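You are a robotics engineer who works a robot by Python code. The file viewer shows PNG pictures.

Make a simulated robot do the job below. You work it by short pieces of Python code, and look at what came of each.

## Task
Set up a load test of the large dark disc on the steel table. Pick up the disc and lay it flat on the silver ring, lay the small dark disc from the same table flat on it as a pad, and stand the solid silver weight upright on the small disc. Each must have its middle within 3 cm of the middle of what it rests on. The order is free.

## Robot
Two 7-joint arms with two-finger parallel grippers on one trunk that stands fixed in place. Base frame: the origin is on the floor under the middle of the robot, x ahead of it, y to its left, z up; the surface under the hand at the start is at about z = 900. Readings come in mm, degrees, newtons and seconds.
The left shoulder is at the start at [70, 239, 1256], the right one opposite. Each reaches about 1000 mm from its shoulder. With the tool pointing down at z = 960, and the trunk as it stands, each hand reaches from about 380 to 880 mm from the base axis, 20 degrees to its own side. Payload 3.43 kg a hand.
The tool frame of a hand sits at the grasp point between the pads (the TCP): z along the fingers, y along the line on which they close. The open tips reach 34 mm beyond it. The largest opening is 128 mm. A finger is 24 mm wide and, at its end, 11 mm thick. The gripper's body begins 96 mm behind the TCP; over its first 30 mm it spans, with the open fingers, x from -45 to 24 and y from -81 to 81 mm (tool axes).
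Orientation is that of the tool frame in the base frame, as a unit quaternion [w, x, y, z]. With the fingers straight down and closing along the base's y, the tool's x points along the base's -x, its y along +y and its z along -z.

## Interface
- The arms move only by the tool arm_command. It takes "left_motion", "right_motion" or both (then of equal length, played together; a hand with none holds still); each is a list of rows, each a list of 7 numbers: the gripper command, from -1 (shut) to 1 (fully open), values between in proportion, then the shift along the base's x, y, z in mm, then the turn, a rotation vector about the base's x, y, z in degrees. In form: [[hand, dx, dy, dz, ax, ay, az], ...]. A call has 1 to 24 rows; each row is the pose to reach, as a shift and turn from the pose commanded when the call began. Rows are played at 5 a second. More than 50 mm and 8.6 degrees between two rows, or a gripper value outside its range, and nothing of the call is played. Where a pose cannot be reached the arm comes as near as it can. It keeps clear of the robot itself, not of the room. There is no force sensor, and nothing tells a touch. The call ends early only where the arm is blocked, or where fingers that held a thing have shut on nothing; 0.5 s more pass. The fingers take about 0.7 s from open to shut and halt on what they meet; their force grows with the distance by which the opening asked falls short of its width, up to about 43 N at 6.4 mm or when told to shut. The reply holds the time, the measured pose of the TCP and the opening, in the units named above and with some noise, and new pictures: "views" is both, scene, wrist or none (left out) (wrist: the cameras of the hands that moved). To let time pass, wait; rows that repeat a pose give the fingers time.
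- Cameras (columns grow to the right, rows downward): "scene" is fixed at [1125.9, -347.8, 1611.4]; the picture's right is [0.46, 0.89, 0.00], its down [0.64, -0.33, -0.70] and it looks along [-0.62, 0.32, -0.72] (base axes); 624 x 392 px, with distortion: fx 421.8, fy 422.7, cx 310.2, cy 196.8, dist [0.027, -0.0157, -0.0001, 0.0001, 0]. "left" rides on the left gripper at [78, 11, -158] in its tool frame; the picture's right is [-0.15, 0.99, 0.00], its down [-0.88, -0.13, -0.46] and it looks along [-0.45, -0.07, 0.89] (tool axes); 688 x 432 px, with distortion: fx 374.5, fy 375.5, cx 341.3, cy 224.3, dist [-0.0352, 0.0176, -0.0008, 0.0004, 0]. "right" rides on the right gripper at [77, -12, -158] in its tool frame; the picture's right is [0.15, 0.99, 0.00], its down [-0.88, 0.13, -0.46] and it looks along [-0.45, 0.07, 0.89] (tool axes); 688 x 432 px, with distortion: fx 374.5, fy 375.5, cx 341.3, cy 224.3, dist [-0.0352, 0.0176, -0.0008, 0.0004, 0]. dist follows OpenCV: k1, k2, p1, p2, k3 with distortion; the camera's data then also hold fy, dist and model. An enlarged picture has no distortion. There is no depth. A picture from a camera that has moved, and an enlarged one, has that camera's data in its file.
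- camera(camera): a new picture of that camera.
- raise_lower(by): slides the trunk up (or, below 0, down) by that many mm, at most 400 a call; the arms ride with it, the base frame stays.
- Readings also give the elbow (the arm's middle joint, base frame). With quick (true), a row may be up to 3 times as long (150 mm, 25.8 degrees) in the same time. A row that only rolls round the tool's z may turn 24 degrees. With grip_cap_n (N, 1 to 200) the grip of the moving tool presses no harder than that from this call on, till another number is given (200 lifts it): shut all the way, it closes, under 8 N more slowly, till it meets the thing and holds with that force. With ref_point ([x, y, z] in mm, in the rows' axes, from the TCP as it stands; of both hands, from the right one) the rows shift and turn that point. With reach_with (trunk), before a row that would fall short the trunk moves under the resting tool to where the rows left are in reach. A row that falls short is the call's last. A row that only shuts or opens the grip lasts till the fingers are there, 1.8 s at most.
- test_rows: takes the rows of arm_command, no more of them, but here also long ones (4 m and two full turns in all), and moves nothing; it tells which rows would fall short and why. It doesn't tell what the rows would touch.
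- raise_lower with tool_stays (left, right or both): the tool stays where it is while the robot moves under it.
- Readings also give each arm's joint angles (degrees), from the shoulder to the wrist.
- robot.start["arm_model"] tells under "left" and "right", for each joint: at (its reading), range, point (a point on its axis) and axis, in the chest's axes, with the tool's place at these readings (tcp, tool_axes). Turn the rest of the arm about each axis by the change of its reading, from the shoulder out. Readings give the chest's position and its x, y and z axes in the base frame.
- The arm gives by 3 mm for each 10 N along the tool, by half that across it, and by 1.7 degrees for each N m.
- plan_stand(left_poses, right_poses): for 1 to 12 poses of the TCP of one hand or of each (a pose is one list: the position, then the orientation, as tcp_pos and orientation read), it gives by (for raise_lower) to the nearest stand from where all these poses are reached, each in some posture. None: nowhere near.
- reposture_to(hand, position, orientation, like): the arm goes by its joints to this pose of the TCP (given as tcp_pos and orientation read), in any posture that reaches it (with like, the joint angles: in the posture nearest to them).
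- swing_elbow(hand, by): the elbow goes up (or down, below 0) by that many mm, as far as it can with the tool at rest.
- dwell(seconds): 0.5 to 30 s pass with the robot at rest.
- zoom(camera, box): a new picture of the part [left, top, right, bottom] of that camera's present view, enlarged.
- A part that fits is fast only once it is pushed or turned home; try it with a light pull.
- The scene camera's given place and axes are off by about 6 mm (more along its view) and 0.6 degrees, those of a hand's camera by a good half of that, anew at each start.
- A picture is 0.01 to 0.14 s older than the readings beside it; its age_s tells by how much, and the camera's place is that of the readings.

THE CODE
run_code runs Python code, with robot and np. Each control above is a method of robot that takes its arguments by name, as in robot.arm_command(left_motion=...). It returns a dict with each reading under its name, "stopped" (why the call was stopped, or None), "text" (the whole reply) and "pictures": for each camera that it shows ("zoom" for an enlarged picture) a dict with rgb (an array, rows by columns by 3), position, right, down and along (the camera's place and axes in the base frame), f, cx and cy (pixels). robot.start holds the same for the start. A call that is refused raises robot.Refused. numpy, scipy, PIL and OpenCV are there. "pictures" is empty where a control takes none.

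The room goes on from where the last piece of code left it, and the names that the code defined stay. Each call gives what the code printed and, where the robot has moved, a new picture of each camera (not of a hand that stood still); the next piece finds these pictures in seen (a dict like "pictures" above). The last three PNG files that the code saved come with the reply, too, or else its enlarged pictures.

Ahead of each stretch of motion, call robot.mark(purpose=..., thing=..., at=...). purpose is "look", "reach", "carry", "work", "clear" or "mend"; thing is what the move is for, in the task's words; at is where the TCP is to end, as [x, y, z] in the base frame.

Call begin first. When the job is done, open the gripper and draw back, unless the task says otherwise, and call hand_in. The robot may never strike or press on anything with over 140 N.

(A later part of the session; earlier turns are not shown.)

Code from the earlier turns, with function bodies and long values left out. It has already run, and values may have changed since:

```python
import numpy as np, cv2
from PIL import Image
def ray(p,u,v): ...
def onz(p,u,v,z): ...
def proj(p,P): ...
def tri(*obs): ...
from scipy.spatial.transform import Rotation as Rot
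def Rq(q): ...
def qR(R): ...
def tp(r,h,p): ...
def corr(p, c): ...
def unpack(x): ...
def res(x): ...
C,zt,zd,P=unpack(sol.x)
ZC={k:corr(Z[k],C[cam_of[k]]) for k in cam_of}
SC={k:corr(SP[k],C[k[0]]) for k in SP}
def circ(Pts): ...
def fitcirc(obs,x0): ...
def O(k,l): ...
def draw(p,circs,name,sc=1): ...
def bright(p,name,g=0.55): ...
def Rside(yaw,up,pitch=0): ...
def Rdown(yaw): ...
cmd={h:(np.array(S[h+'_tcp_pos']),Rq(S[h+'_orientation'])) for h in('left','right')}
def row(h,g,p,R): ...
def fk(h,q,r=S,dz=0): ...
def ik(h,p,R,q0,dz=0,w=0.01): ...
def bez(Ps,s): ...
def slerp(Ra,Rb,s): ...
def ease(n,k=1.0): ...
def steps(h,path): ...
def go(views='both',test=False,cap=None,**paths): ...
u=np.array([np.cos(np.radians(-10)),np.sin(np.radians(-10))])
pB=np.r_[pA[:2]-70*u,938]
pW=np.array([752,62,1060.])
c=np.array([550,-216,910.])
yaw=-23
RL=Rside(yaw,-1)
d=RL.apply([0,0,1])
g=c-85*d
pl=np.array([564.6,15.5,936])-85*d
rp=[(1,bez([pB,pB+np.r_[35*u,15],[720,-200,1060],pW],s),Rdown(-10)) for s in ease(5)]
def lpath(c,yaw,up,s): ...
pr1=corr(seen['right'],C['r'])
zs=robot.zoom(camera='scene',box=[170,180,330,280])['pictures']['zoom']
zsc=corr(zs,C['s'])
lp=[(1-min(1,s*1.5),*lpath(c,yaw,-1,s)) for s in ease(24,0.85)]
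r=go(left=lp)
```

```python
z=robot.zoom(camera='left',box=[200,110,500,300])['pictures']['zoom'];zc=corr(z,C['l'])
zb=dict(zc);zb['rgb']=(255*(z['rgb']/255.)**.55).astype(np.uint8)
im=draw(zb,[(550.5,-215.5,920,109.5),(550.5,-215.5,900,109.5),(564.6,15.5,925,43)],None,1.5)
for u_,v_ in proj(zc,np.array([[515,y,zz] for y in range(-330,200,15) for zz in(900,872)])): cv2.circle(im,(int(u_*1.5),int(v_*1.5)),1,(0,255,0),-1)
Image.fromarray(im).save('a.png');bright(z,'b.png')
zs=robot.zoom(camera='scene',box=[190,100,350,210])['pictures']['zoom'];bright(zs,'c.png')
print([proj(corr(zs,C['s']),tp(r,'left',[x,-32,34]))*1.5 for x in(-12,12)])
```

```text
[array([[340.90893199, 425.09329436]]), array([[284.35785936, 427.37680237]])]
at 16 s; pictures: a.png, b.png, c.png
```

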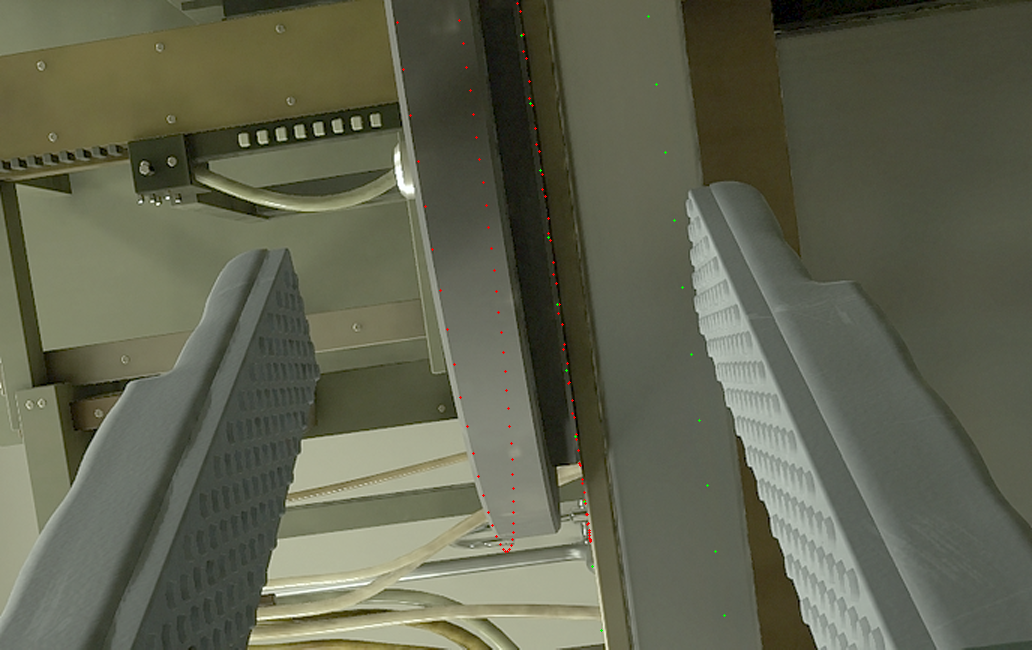

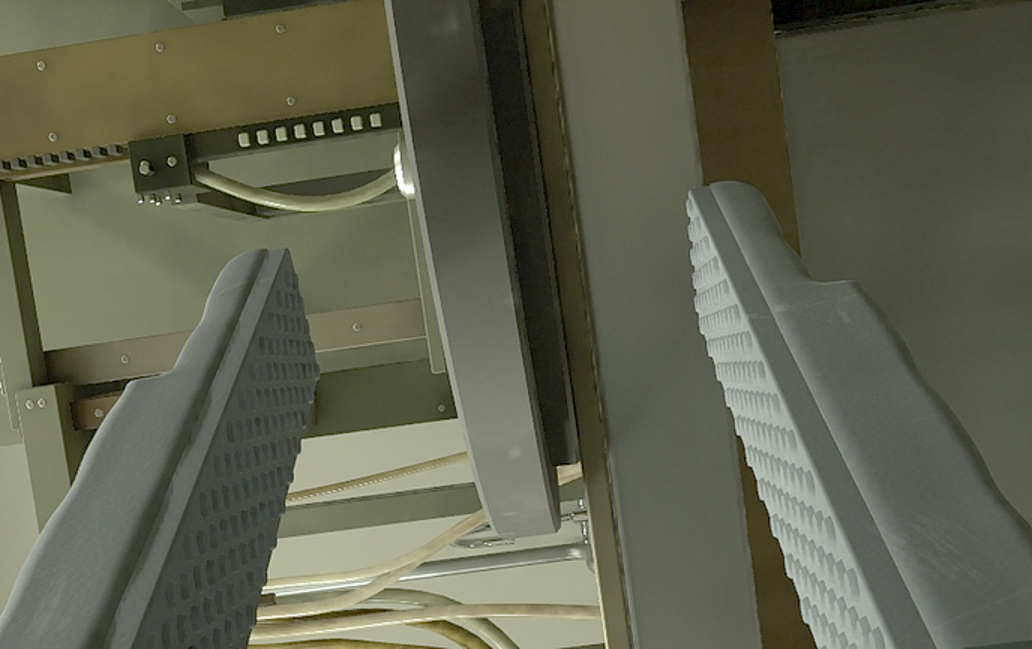

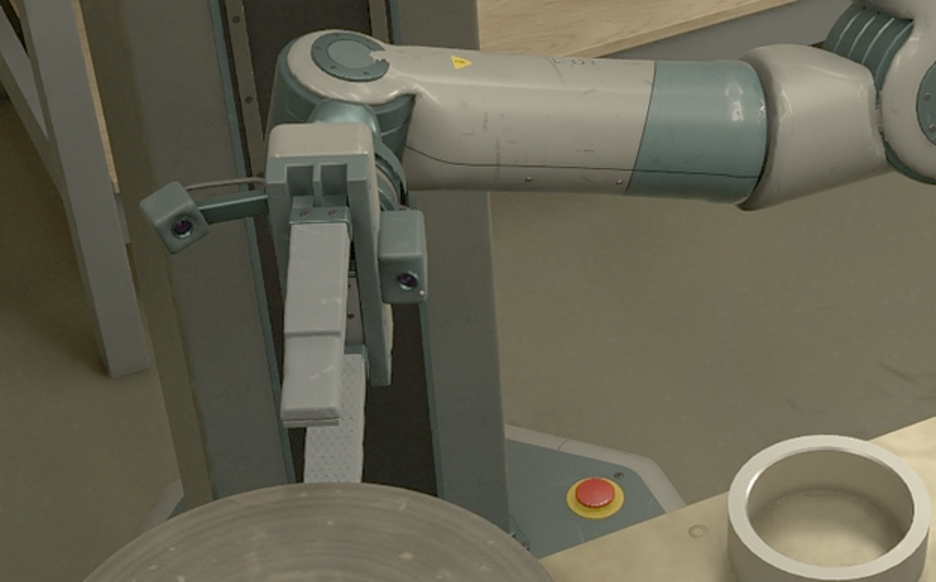

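```python
print(zc['position'])
for u_,v_ in [(570,465),(530,535)]:
    o,dd=ray(zc,u_/1.5,v_/1.5);n=np.array([-dd[1],dd[0]]);n/=np.linalg.norm(n);print('tangent r',(o[:2]-[550.5,-215.5])@n)
z1=robot.zoom(camera='left',box=[300,200,415,275])['pictures']['zoom'];bright(z1,'a.png',.45)
z2=robot.zoom(camera='left',box=[270,0,430,120])['pictures']['zoom'];bright(z2,'b.png',.4)
```

```text
[ 227.75542363 -167.76998803  899.35405296]
tangent r 90.80180078875098
tangent r 106.36524616200515
at 16 s; pictures: a.png, b.png
```

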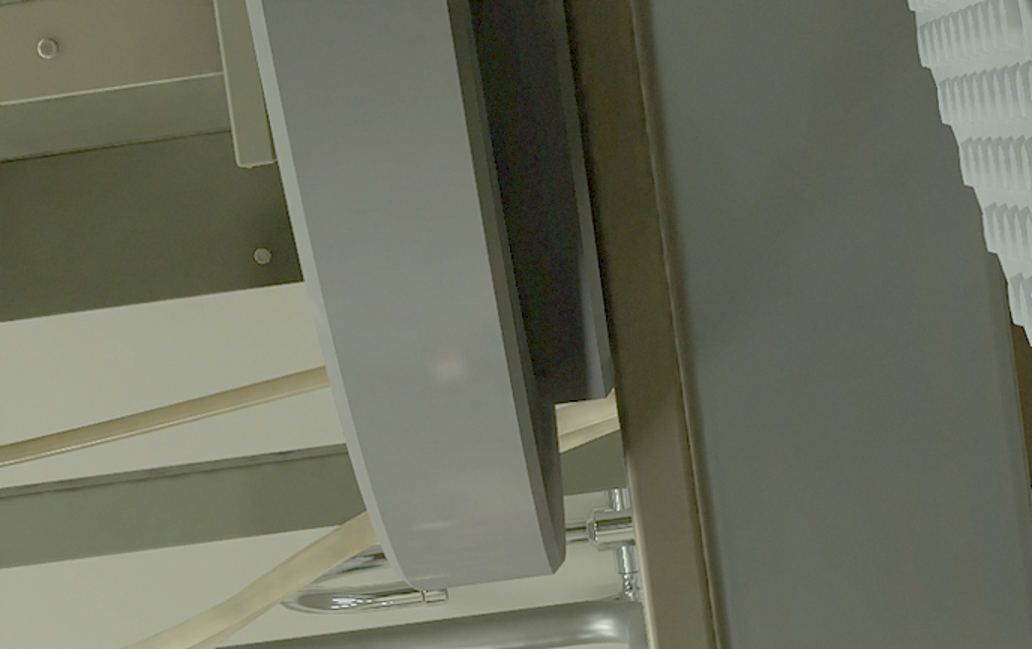

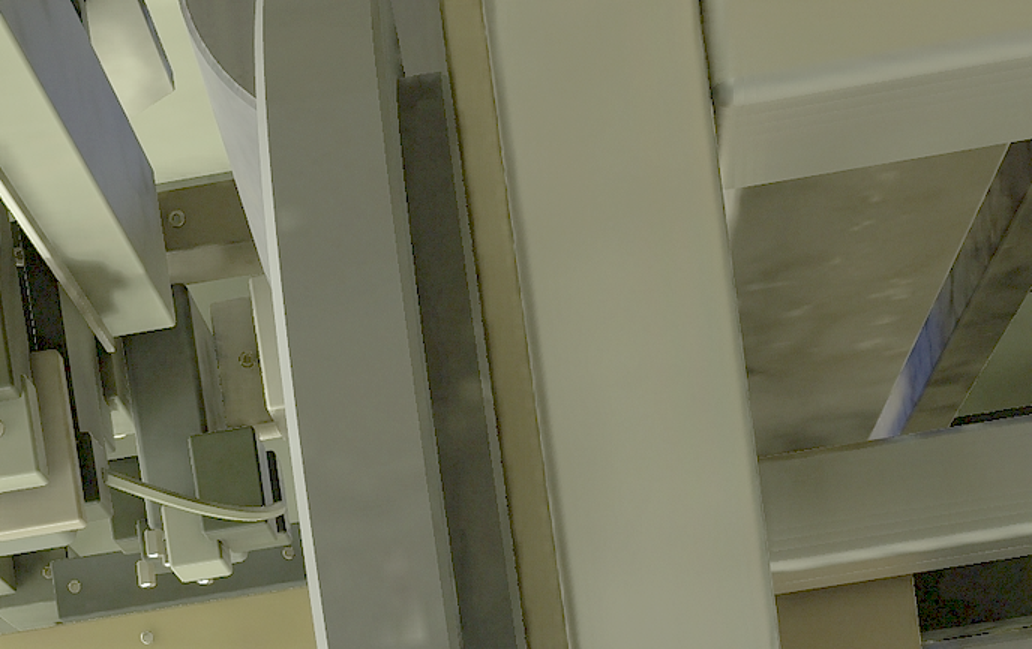

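```python
c=np.array([550,-216.3,911.]);g=c-85*d
p0=cmd['left'][0]
lp=[(-0.35*s,p0+(g-p0)*s,RL) for s in ease(7)]+[(-1,g,RL)]
r=go(left=lp)
```

```text
left 8 rows, max step (np.float64(15.1), np.float64(0.0))
left cmd [ 471.8 -183.1  911. ] meas [472.7, -183.5, 911.3] rot err [ 0.11 -0.02  0.04] gap 22.0 [18.7, 4.2, -80.3, 107.7, -62.2, -63.6, 162.2] [210.9, 237.6, 850.4]
stopped None t 18.8 [5.4, 0.3, 1254.2]
at 19 s; pictures: scene, left
```

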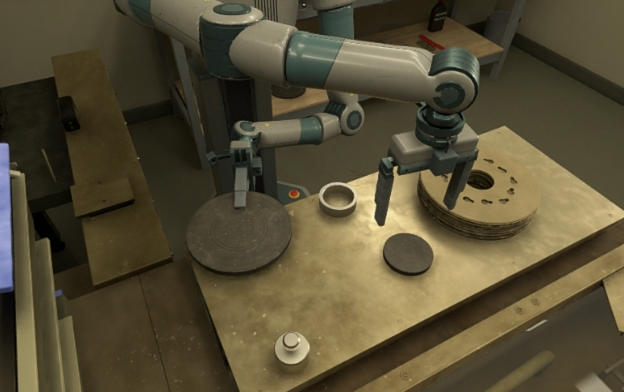

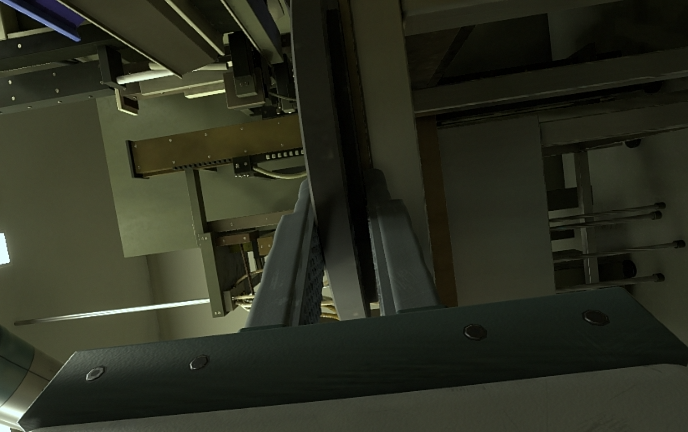

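```python
zg=robot.zoom(camera='left',box=[230,150,490,330])['pictures']['zoom'];rg_=r
zs0=robot.zoom(camera='scene',box=[170,165,330,280])['pictures']['zoom']
pL=g+[3,35,56]
robot.mark(purpose='carry',thing='large dark disc',at=(np.array([564.6,15.5,937])-85*d).tolist())
r=go(left=[(-1,bez([g,g+[0,0,48],pL],s),RL) for s in ease(8)])
zh=robot.zoom(camera='left',box=[230,150,490,330])['pictures']['zoom']
bright(zg,'a.png');bright(zh,'b.png');bright(zs0,'c.png')
```

```text
left 8 rows, max step (np.float64(12.8), np.float64(0.0))
left cmd [ 474.8 -148.1  967. ] meas [473.7, -148.0, 966.4] rot err [0.47 0.61 0.04] gap 22.0 [20.2, 7.0, -77.6, 119.6, -54.3, -67.2, 151.8] [223.7, 258.2, 854.8]
stopped None t 21.3 [5.5, 0.4, 1254.1]
at 21 s; pictures: scene, left, a.png, b.png, c.png
```

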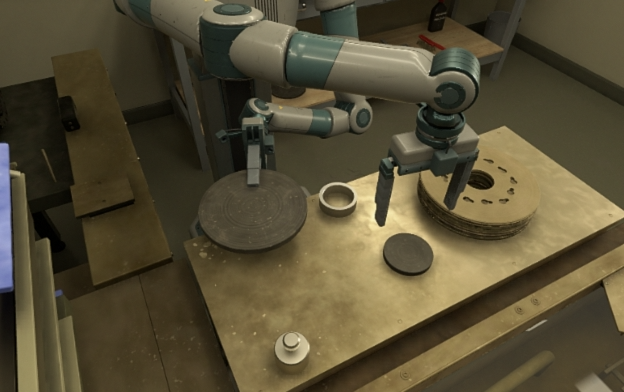

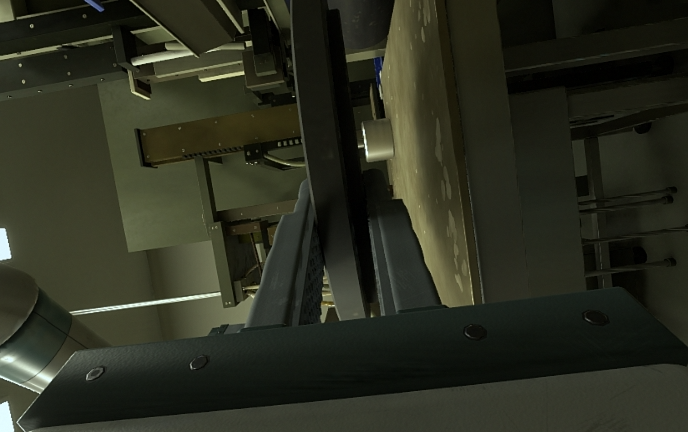

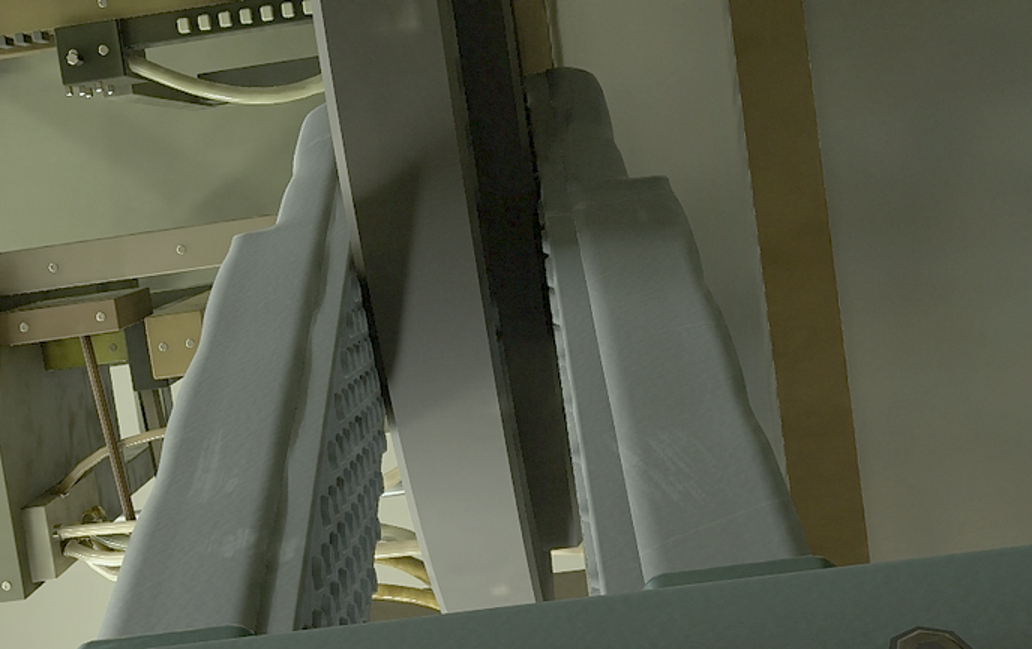

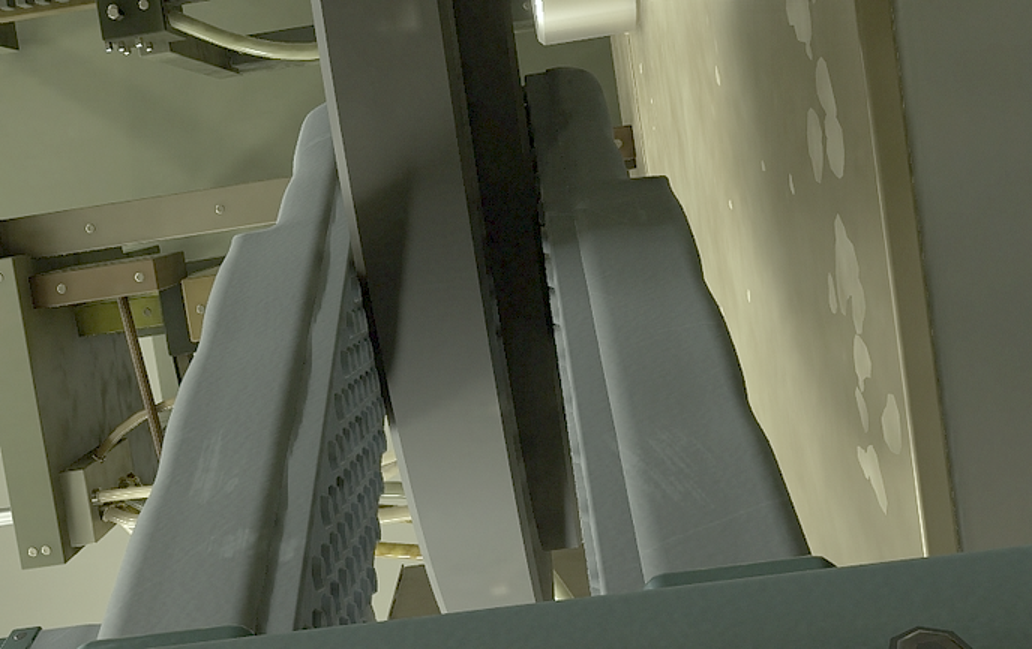

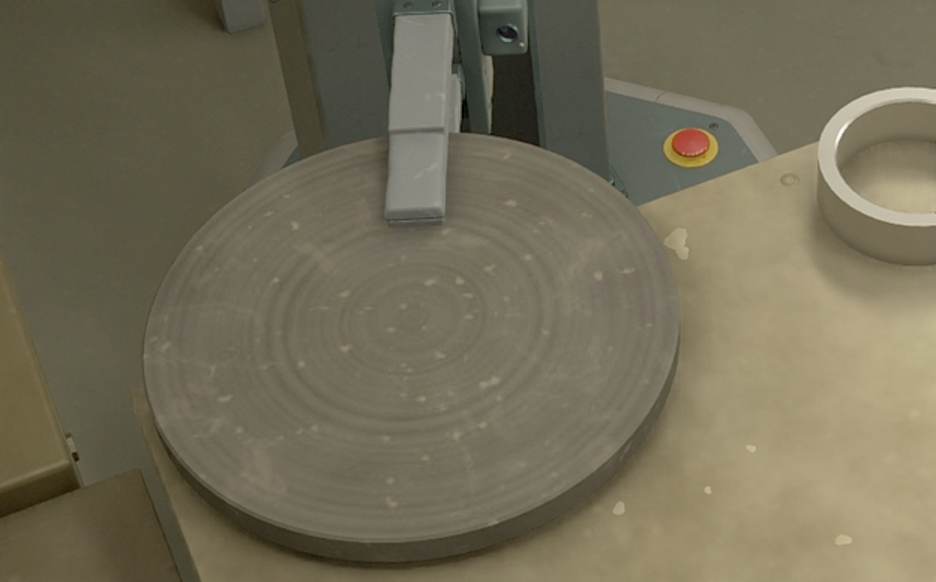

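```python
zc0=corr(zs0,C['s'])
cc=onz(zc0,414/1.5,320/1.5,921);tip=onz(zc0,415.5/1.5,223/1.5,921)
print(cc,tip,tp(rg_,'left',[0,-11,34]),RL.inv().apply(cc-tip))
ring=np.array([564.6,15.5])
pH=np.r_[ring,949]-85.5*d
r=go(left=[(-1,bez([pL,pL+[4,80,2],pH+[0,-8,22],pH],s),RL) for s in ease(14)])
z=robot.zoom(camera='left',box=[270,60,500,260])['pictures']['zoom'];zc=corr(z,C['l'])
zb=dict(zc);zb['rgb']=(255*(z['rgb']/255.)**.5).astype(np.uint8)
draw(zb,[(*ring,925.5,43),(*ring,899.5,43)],'a.png',1.5)
```

```text
[ 552.76259825 -215.72160317  921.        ] [ 501.85480963 -196.09663211  921.        ] [ 504.00275939 -196.78289343  922.28644603] [-1.82637658  0.         54.5289536 ]
left 14 rows, max step (np.float64(25.9), np.float64(0.0))
left cmd [485.9  48.9 949. ] meas [485.9, 50.2, 946.1] rot err [ 0.2  -0.16  0.04] gap 22.0 [4.1, 30.9, -55.4, 132.7, -50.6, -45.2, 154.8] [118.6, 435.4, 875.5]
stopped None t 25.1 [6.8, 2.1, 1255.5]
at 25 s; pictures: scene, left, a.png
```

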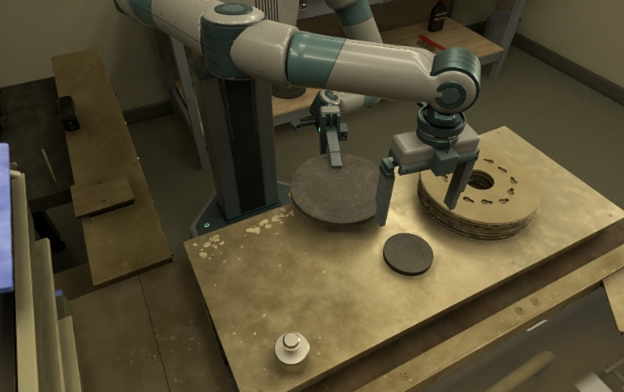

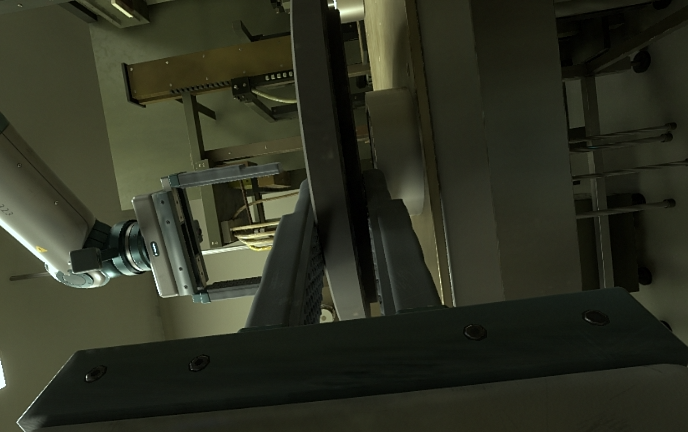

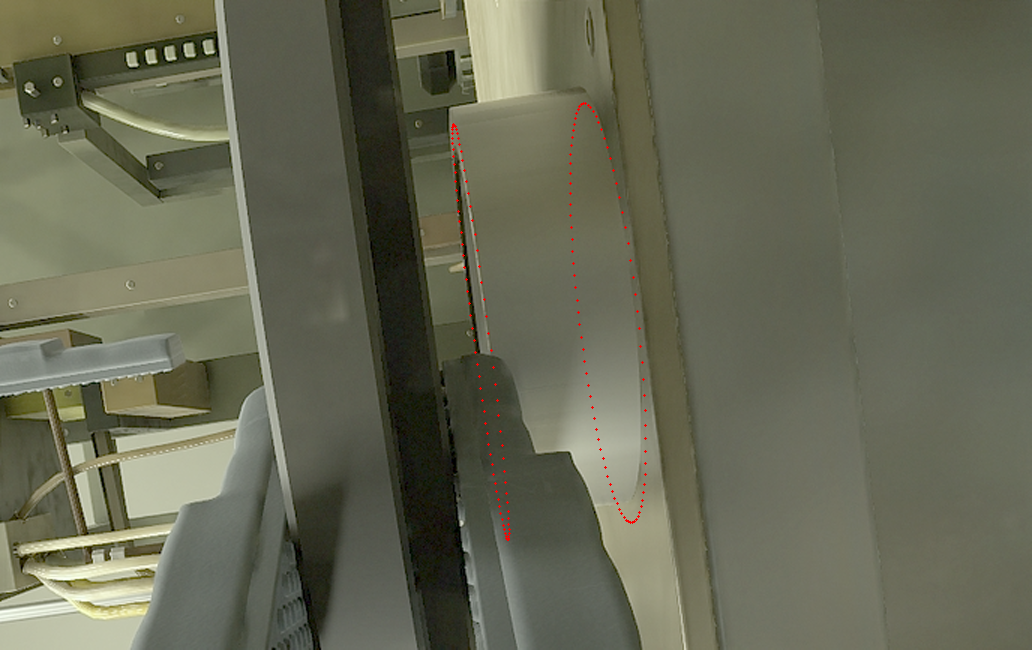

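```python
pl_=corr(seen['left'],C['l'])
def az(p,u_,v_):
    o,dd=ray(p,u_,v_);return np.degrees(np.arctan2(dd[1],dd[0]))
print('foot',az(pl_,335,11),az(pl_,374,302),'ring',az(zc,520/1.5,97/1.5),az(zc,615/1.5,505/1.5))
pP=pH+[-0.5,-2.5,-12.5]
r=go(left=[(-1,pH+(pP-pH)*s,RL) for s in ease(5)])
z=robot.zoom(camera='left',box=[270,60,500,260])['pictures']['zoom'];bright(z,'a.png',.5)
```

```text
foot -25.814281930995175 16.061203408746415 ring -14.863884366396166 4.020330068039257
left 5 rows, max step (np.float64(3.8), np.float64(0.0))
left cmd [485.4  46.4 936.5] meas [486.6, 48.0, 936.1] rot err [-0.16 -0.49 -0.02] gap 22.0 [0.5, 28.7, -51.8, 130.7, -52.1, -40.6, 154.4] [92.9, 424.8, 868.1]
stopped None t 26.9 [4.8, 1.1, 1255.3]
at 27 s; pictures: scene, left, a.png
```

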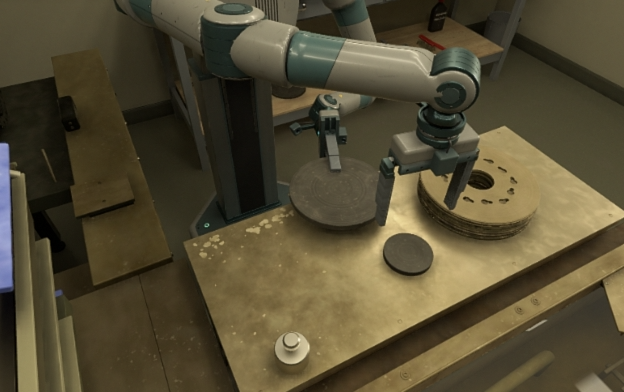

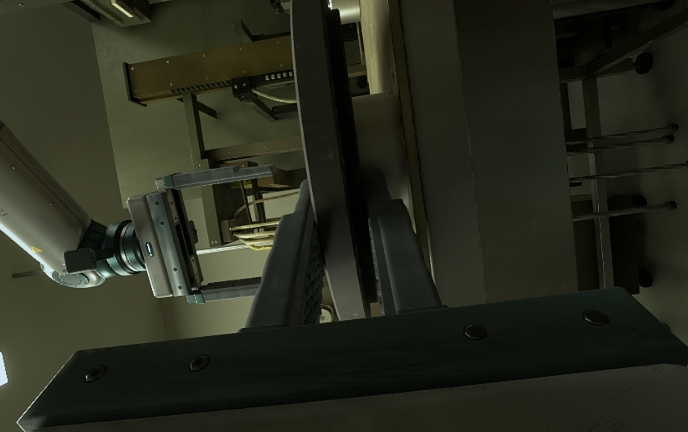

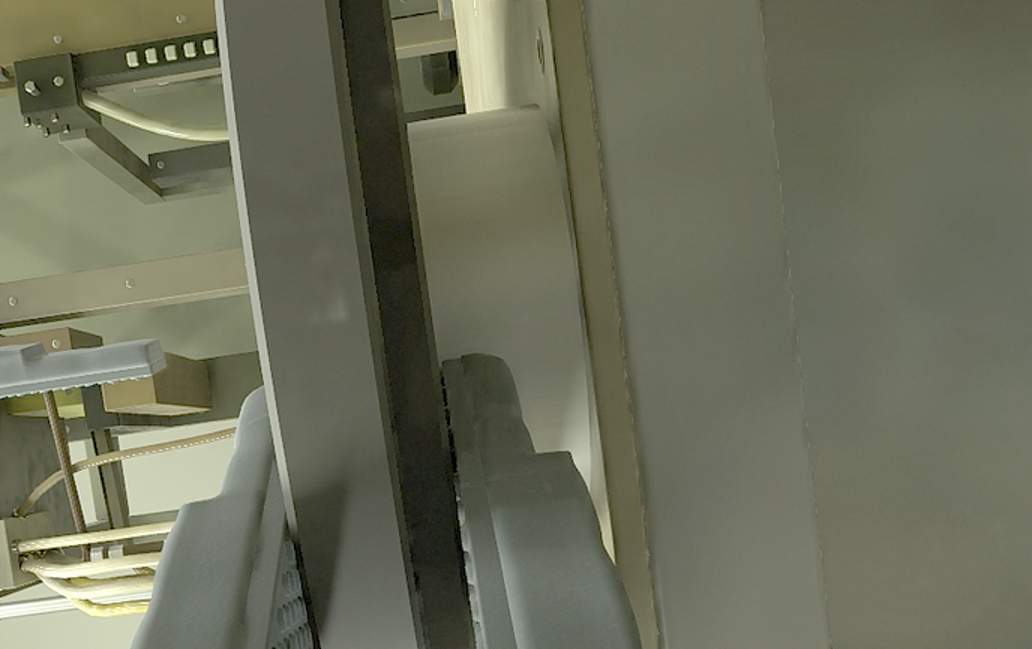

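```python
print('shelf legs',onz(SC['scene'],208,170,0),onz(SC['scene'],494,78,0))
pR=pP-100*d+[0,35,0]
robot.mark(purpose='clear',thing='large dark disc',at=pR.tolist())
r=go(left=[(-0.4,pP,RL)]+[(-0.4,bez([pP,pP-70*d,pR],s),RL) for s in ease(9)])
```

```text
shelf legs [-6.96751189e+02 -4.59575997e+01  2.27373675e-13] [-726.39373318 2115.24381451    0.        ]
left 10 rows, max step (np.float64(19.6), np.float64(0.0))
left cmd [393.3 120.5 936.5] meas [393.3, 120.3, 937.1] rot err [-0.14 -0.09  0.16] gap 39.0 [-26.6, 29.9, -31.5, 139.7, -54.4, -23.0, 150.8] [-73.9, 438.0, 906.3]
stopped None t 30.5 [3.5, 0.9, 1255.9]
at 30 s; pictures: scene, left
```

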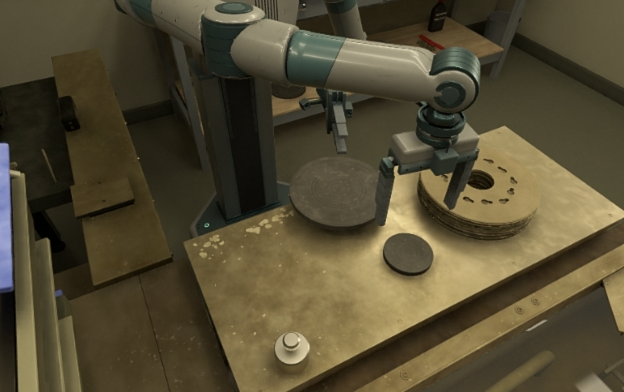

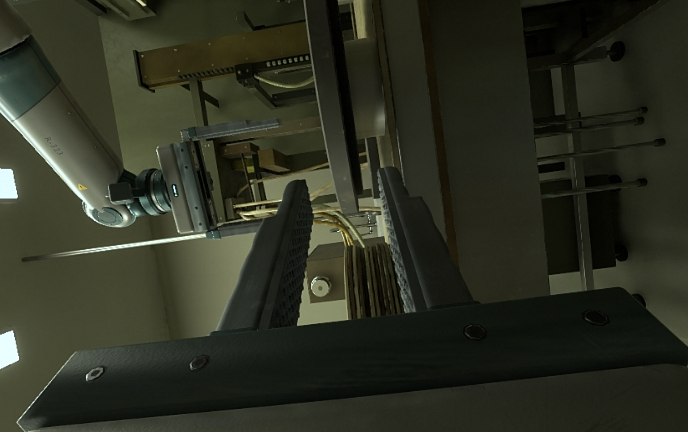

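```python
zs=robot.zoom(camera='scene',box=[275,145,445,285])['pictures']['zoom'];zsc=corr(zs,C['s'])
draw(zsc,[(565.5,15,947.5,109),(757,69.5,912,50)],'a.png',1.5)
zr=robot.zoom(camera='right',box=[230,60,460,210])['pictures']['zoom'];zrc=corr(zr,C['r'])
draw(zrc,[(757,69.5,912,50)],'b.png',1.5)
for zz in (896,898,900,902): print(zz,np.linalg.norm(onz(ZC['ring'],425,344,zz)[:2]-[756.5,70.6]),np.linalg.norm(onz(ZC['rsmall'],218,255,zz)[:2]-[756.5,70.6]))
z=robot.zoom(camera='left',box=[220,0,520,220])['pictures']['zoom'];zc=corr(z,C['l'])
zb=dict(zc);zb['rgb']=(255*(z['rgb']/255.)**.5).astype(np.uint8)
draw(zb,[(*ring,925.5,43),(*ring,899.5,43),(565.5,15,947.5,109)],'c.png',1.5)
print(r['right_tcp_pos'],r['right_orientation'])
```

```text
896 47.44841974372607 48.7929268630672
898 48.76760427480479 49.805545249328475
900 50.094167250590274 50.87595114524574
902 51.427537697767384 52.000576092157075
[752.1, 62.1, 1062.3] [-0.001, 0.089, 0.996, -0.001]
at 30 s; pictures: a.png, b.png, c.png
```

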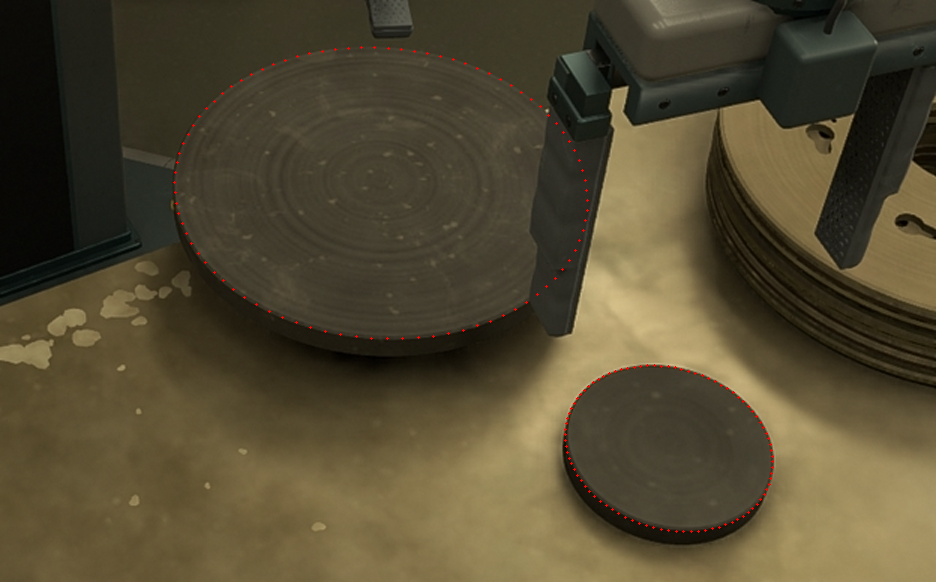

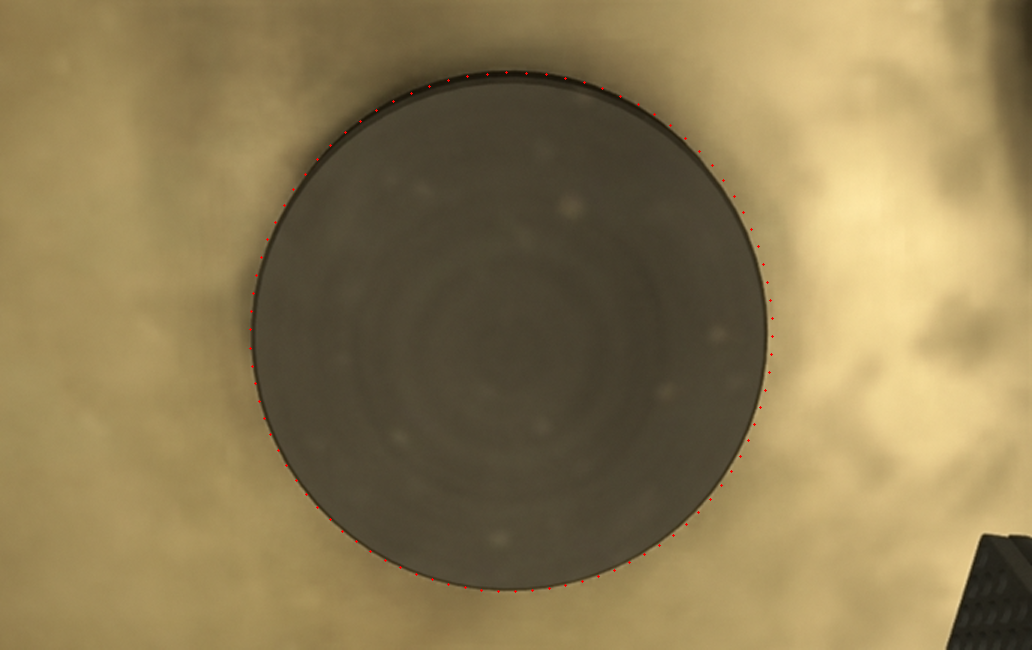

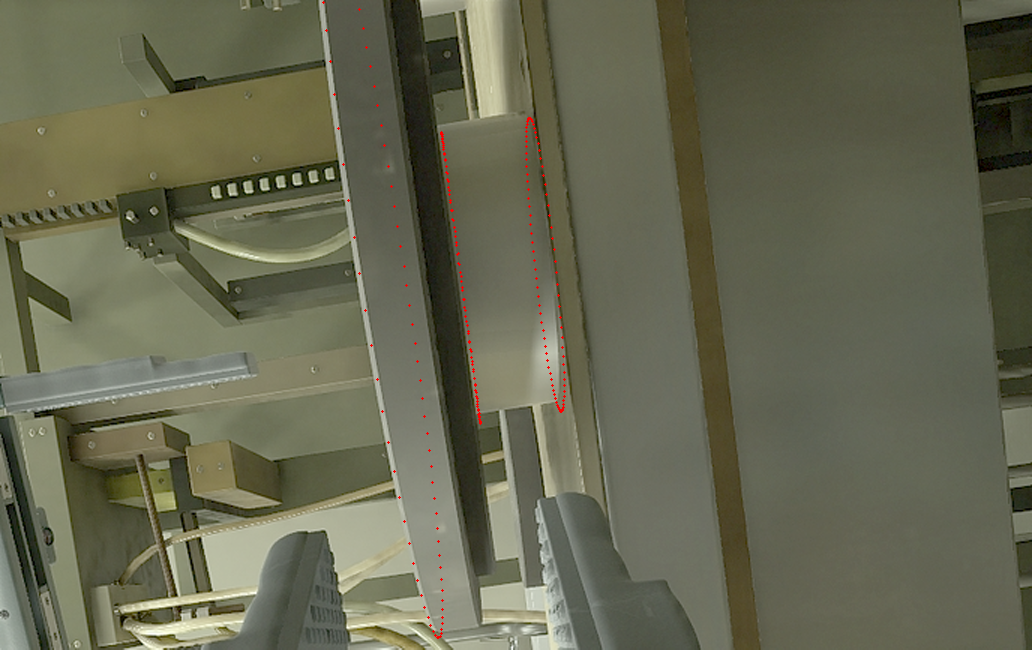

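```python
RD=Rdown(-10);pS=np.array([757,69.2,934.5]);p0=cmd['right'][0]
robot.mark(purpose='reach',thing='small dark disc',at=pS.tolist())
r=go(right=[(1,bez([p0,pS+[0,0,60],pS],s),RD) for s in ease(9)]+[(-1,pS,RD)])
z=robot.zoom(camera='scene',box=[350,210,470,290])['pictures']['zoom'];bright(z,'a.png')
```

```text
right 10 rows, max step (np.float64(20.9), np.float64(0.0))
right cmd [757.   69.2 934.5] meas [756.3, 70.0, 936.0] rot err [-0.21  0.25 -0.1 ] gap 98.6 [85.2, -10.2, -97.7, 32.0, -86.7, 82.4, -127.6] [483.3, -133.4, 1215.7]
stopped None t 33.8 [3.5, 1.1, 1255.9]
at 34 s; pictures: scene, right, a.png
```

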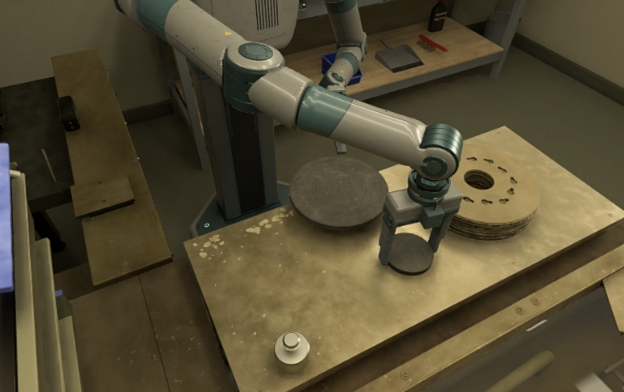

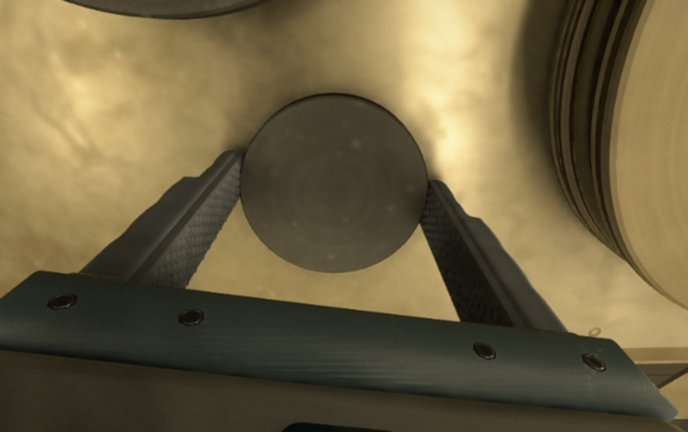

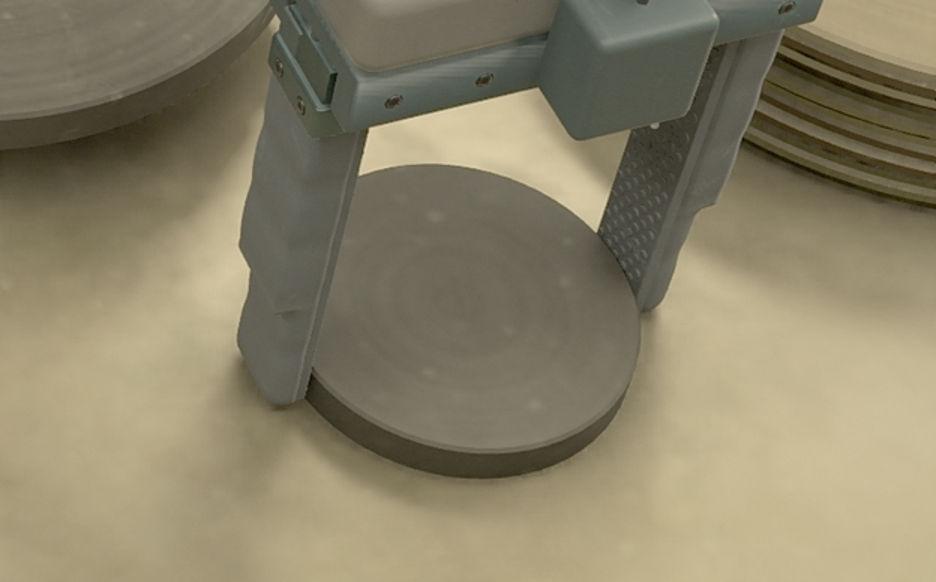

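```python
pT=np.array([565.3,14.7,934.5+48]);pT1=pT+[0,0,9]
Ps=[pS,pS+[0,0,110],pS+[-25,-7,95],pT+[0,0,45],pT1]
print('clearance',min(np.hypot(max(0,np.linalg.norm(p[:2]-pT[:2])-160),max(0,p[2]-pT[2])) for p in [bez(Ps,s) for s in np.linspace(0,.8,50)]))
robot.mark(purpose='carry',thing='small dark disc',at=pT.tolist())
r=go(right=[(-1,bez(Ps,s),RD) for s in ease(16)])
z=robot.zoom(camera='left',box=[200,0,480,176])['pictures']['zoom'];zc=corr(z,C['l'])
zb=dict(zc);zb['rgb']=(255*(z['rgb']/255.)**.5).astype(np.uint8)
draw(zb,[(565.3,14.7,947.5+9,50),(565.3,14.7,947.5+21,50)],'a.png',1.5)
```

```text
clearance 30.847999999999956
right 16 rows, max step (np.float64(30.1), np.float64(0.0))
right cmd [565.3  14.7 991.5] meas [564.8, 14.8, 992.9] rot err [-0.1   0.12 -0.1 ] gap 98.6 [93.7, 14.2, -98.9, 98.2, -87.5, 81.6, -86.3] [493.5, -313.9, 1279.7]
stopped None t 38.0 [2.7, 0.9, 1256.0]
at 38 s; pictures: scene, right, a.png
```

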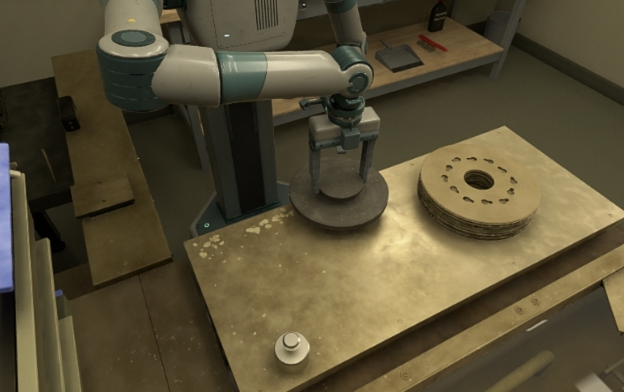

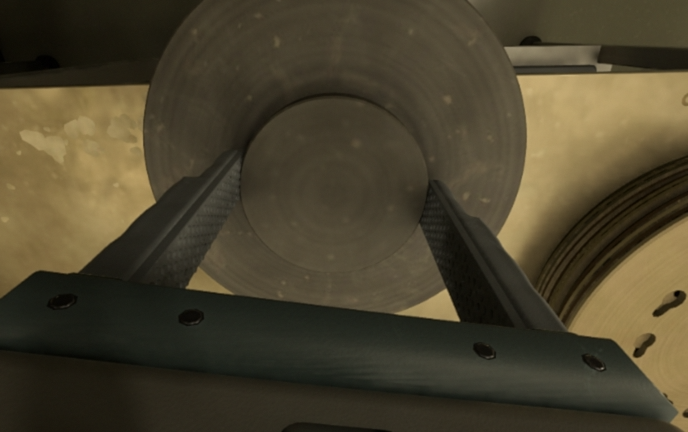

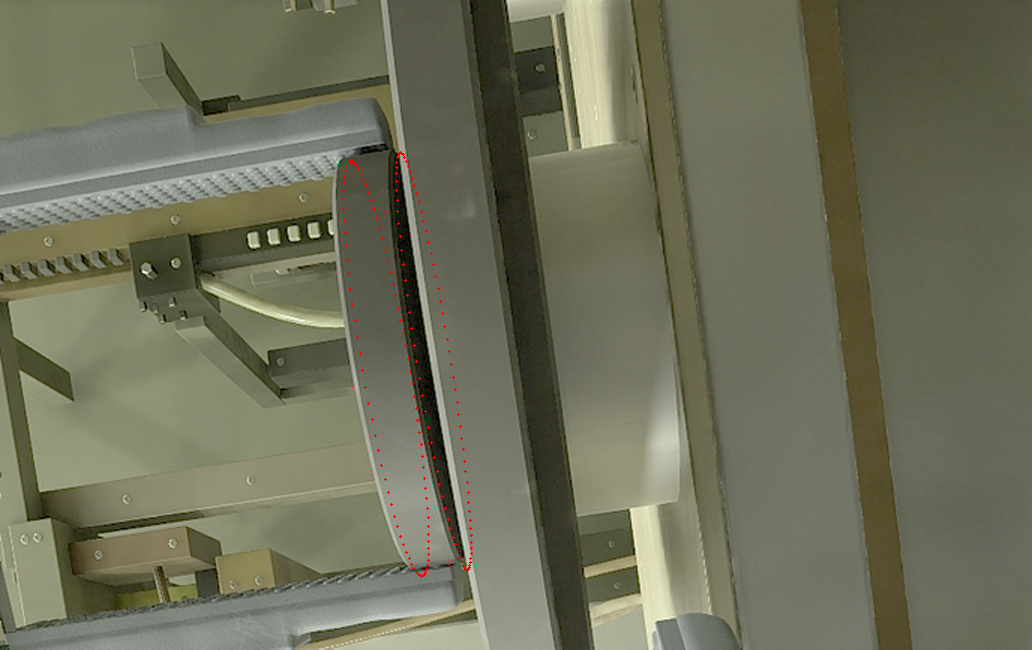

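```python
pr=corr(seen['right'],C['r'])
print('large',circ([onz(pr,u_,v_,947) for u_,v_ in [(143,130),(527,135),(203,0),(467,0),(215,281),(440,293)]]),'small',circ([onz(pr,u_,v_,969.5) for u_,v_ in [(240,180),(429,185),(335,93),(333,272)]]))
pT=pT1+[0,0,-9.5]
r=go(right=[(-1,pT1+(pT-pT1)*s,RD) for s in ease(4)],views='none')
RW=Rot.from_euler('z',-10,degrees=True)*Rot.from_euler('y',-18,degrees=True)*Rdown(0);dw=RW.apply([0,0,1]);print(dw)
w=np.array([842,-231.5,921.]);pG=w-dw*21
pG1=pG-dw*85
print(pG,pG1,[ (pG+RW.apply([x,0,34])).round(1) for x in(-12,12)])
Pw=[pT,pT+[0,0,100],pG1-dw*70+[-30,30,0],pG1]
go(right=[(0.5,bez(Pw,s),slerp(RD,RW,s)) for s in ease(12)]+[(0.5,pG,RW),(0.5,pG+[-10,0,90],RW),(0.5,pG+[565.3-842,14.7+231.5,90],RW),(0.5,pG+[565.3-842,14.7+231.5,62],RW),(0.5,pG+[565.3-842,14.7+231.5,62]-dw*130,RW)],test=True)
z=robot.zoom(camera='left',box=[200,0,480,176])['pictures']['zoom'];bright(z,'a.png')
```

```text
large (array([563. ,  14.9]), np.float64(108.0), array([ 0.1, -0.1, -0.1,  0.1, -0.1,  0.1])) small (array([563.1,  14.4]), np.float64(49.2), array([-0.3, -0.3,  0.3,  0.2]))
right 4 rows, max step (np.float64(3.3), np.float64(0.0))
right cmd [565.3  14.7 982. ] meas [564.8, 15.5, 983.8] rot err [-0.1   0.12 -0.1 ] gap 98.6 [93.0, 14.0, -99.3, 98.1, -88.3, 81.1, -86.2] [495.5, -311.4, 1275.3]
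stopped None t 39.3 [2.7, 1.0, 1256.1]
[ 0.30432233 -0.05366024 -0.95105652]
[ 835.60923103 -230.373135    940.97218684] [ 809.74183282 -225.81201478 1021.81199073] [array([ 857.2, -234.2,  912.3]), array([ 834.7, -230.2,  904.9])]
right 17 rows, max step (np.float64(363.0), np.float64(2.2))
TEST: every row is in reach
at 39 s; pictures: scene, right, a.png
```

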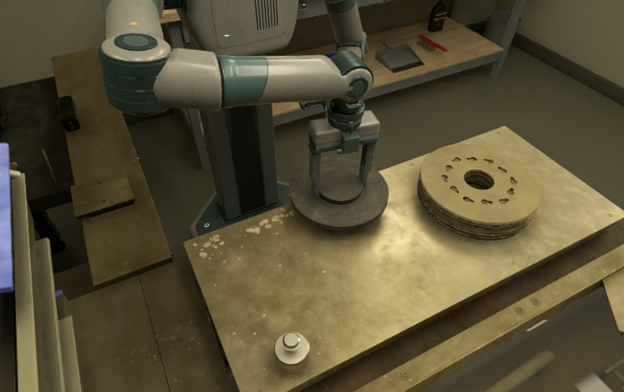

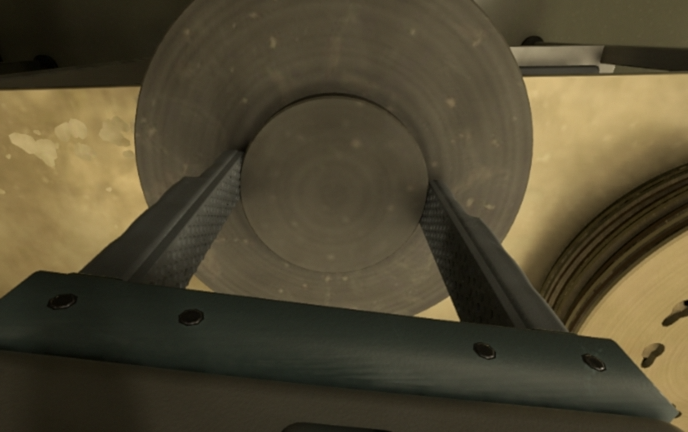

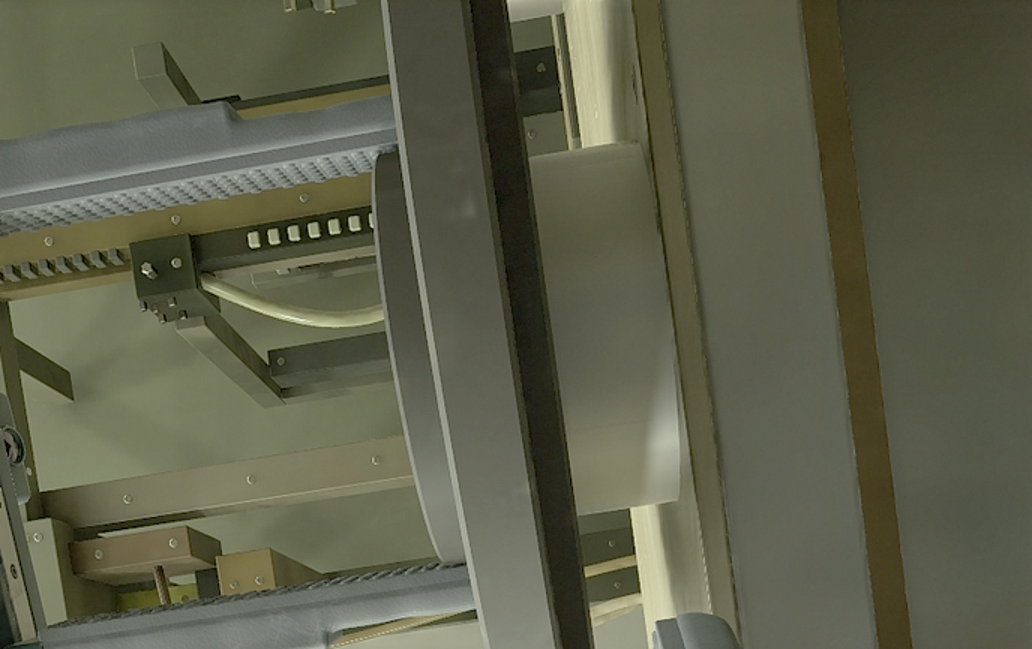

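```python
robot.mark(purpose='clear',thing='small dark disc',at=pT.tolist())
r=go(right=[(1,pT,RD)],views='none')
Pw=[pT,pT+[0,0,85],pT+[60,-60,95],pG1-dw*55+[-20,15,0],pG1]
robot.mark(purpose='reach',thing='solid silver weight',at=pG.tolist())
if r['right_finger_gap']>120:
    r=go(right=[(1-0.5*np.clip((s-.3)/.6,0,1),bez(Pw,s),slerp(RD,RW,np.clip((s-.1)/.85,0,1))) for s in ease(18)])
    pr=corr(seen['right'],C['r'])
    draw(pr,[(842,-231.5,936.5,29.1),(842,-231.5,899,29.1),(842,-231.5,963,14)],'a.png',1.5)
```

```text
right 1 rows, max step (np.float64(0.0), np.float64(0.0))
right cmd [565.3  14.7 982. ] meas [565.1, 15.8, 983.2] rot err [-0.21  0.25 -0.1 ] gap 127.5 [93.0, 14.0, -99.4, 98.0, -88.3, 81.1, -86.2] [495.5, -311.4, 1275.3]
stopped None t 39.8 [2.5, 0.9, 1256.1]
right 18 rows, max step (np.float64(41.5), np.float64(1.8))
right cmd [ 809.7 -225.8 1021.8] meas [809.3, -226.4, 1023.0] rot err [ 0.29 -0.04  0.06] gap 97.4 [95.0, 28.1, -100.7, 70.5, -97.7, 72.5, -125.2] [460.7, -411.4, 1281.1]
stopped None t 43.9 [3.9, 0.8, 1254.8]
at 44 s; pictures: scene, right, a.png
```

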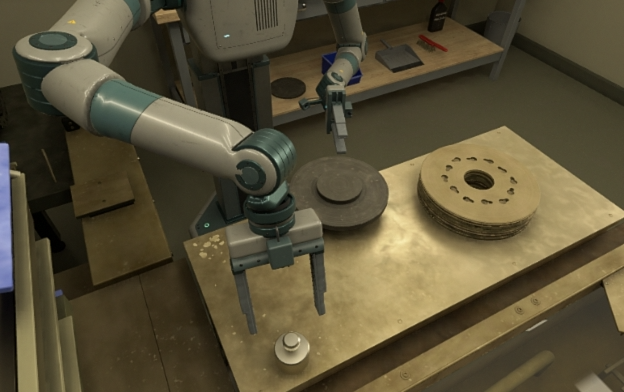

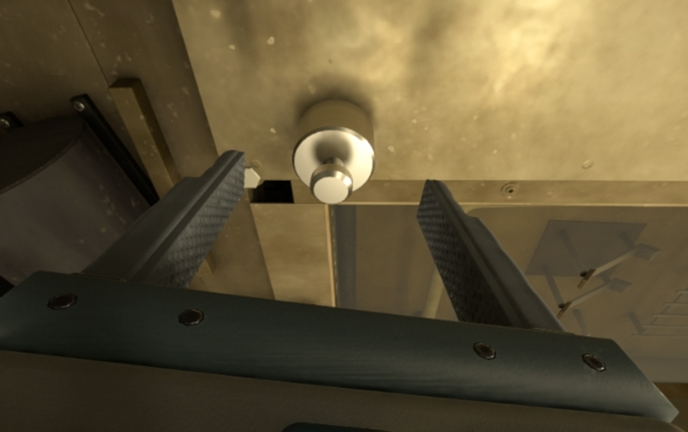

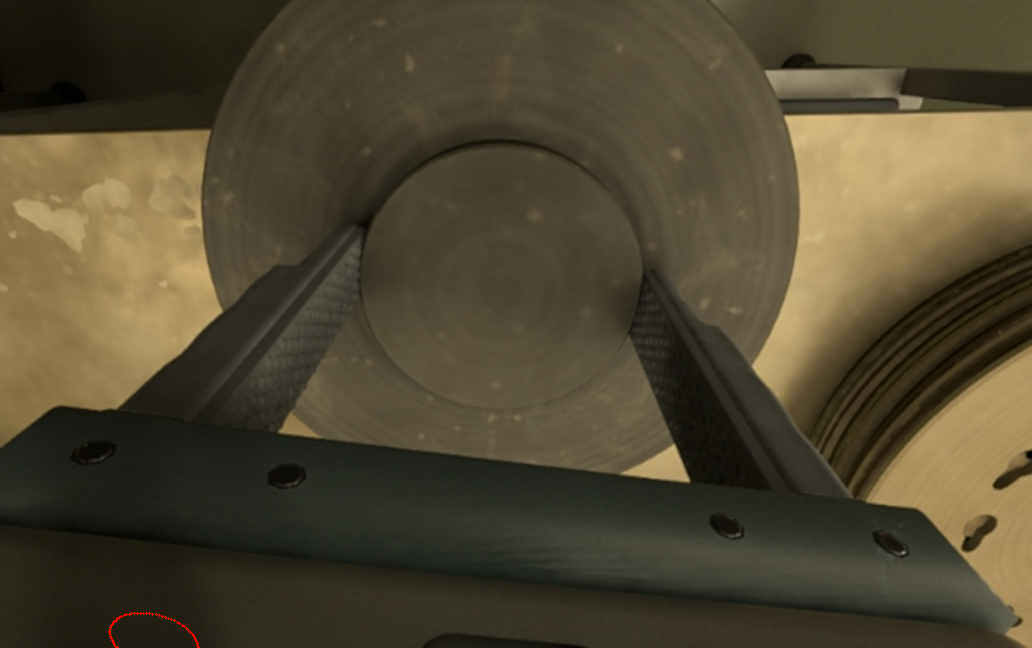

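```python
z=robot.zoom(camera='right',box=[220,80,450,225])['pictures']['zoom'];zc=corr(z,C['r'])
draw(zc,[(842,-231.5,936.5,29.1),(842,-231.5,899,29.1),(842,-231.5,963,14)],'a.png',1.5);None
```

```text
at 44 s; pictures: a.png
```

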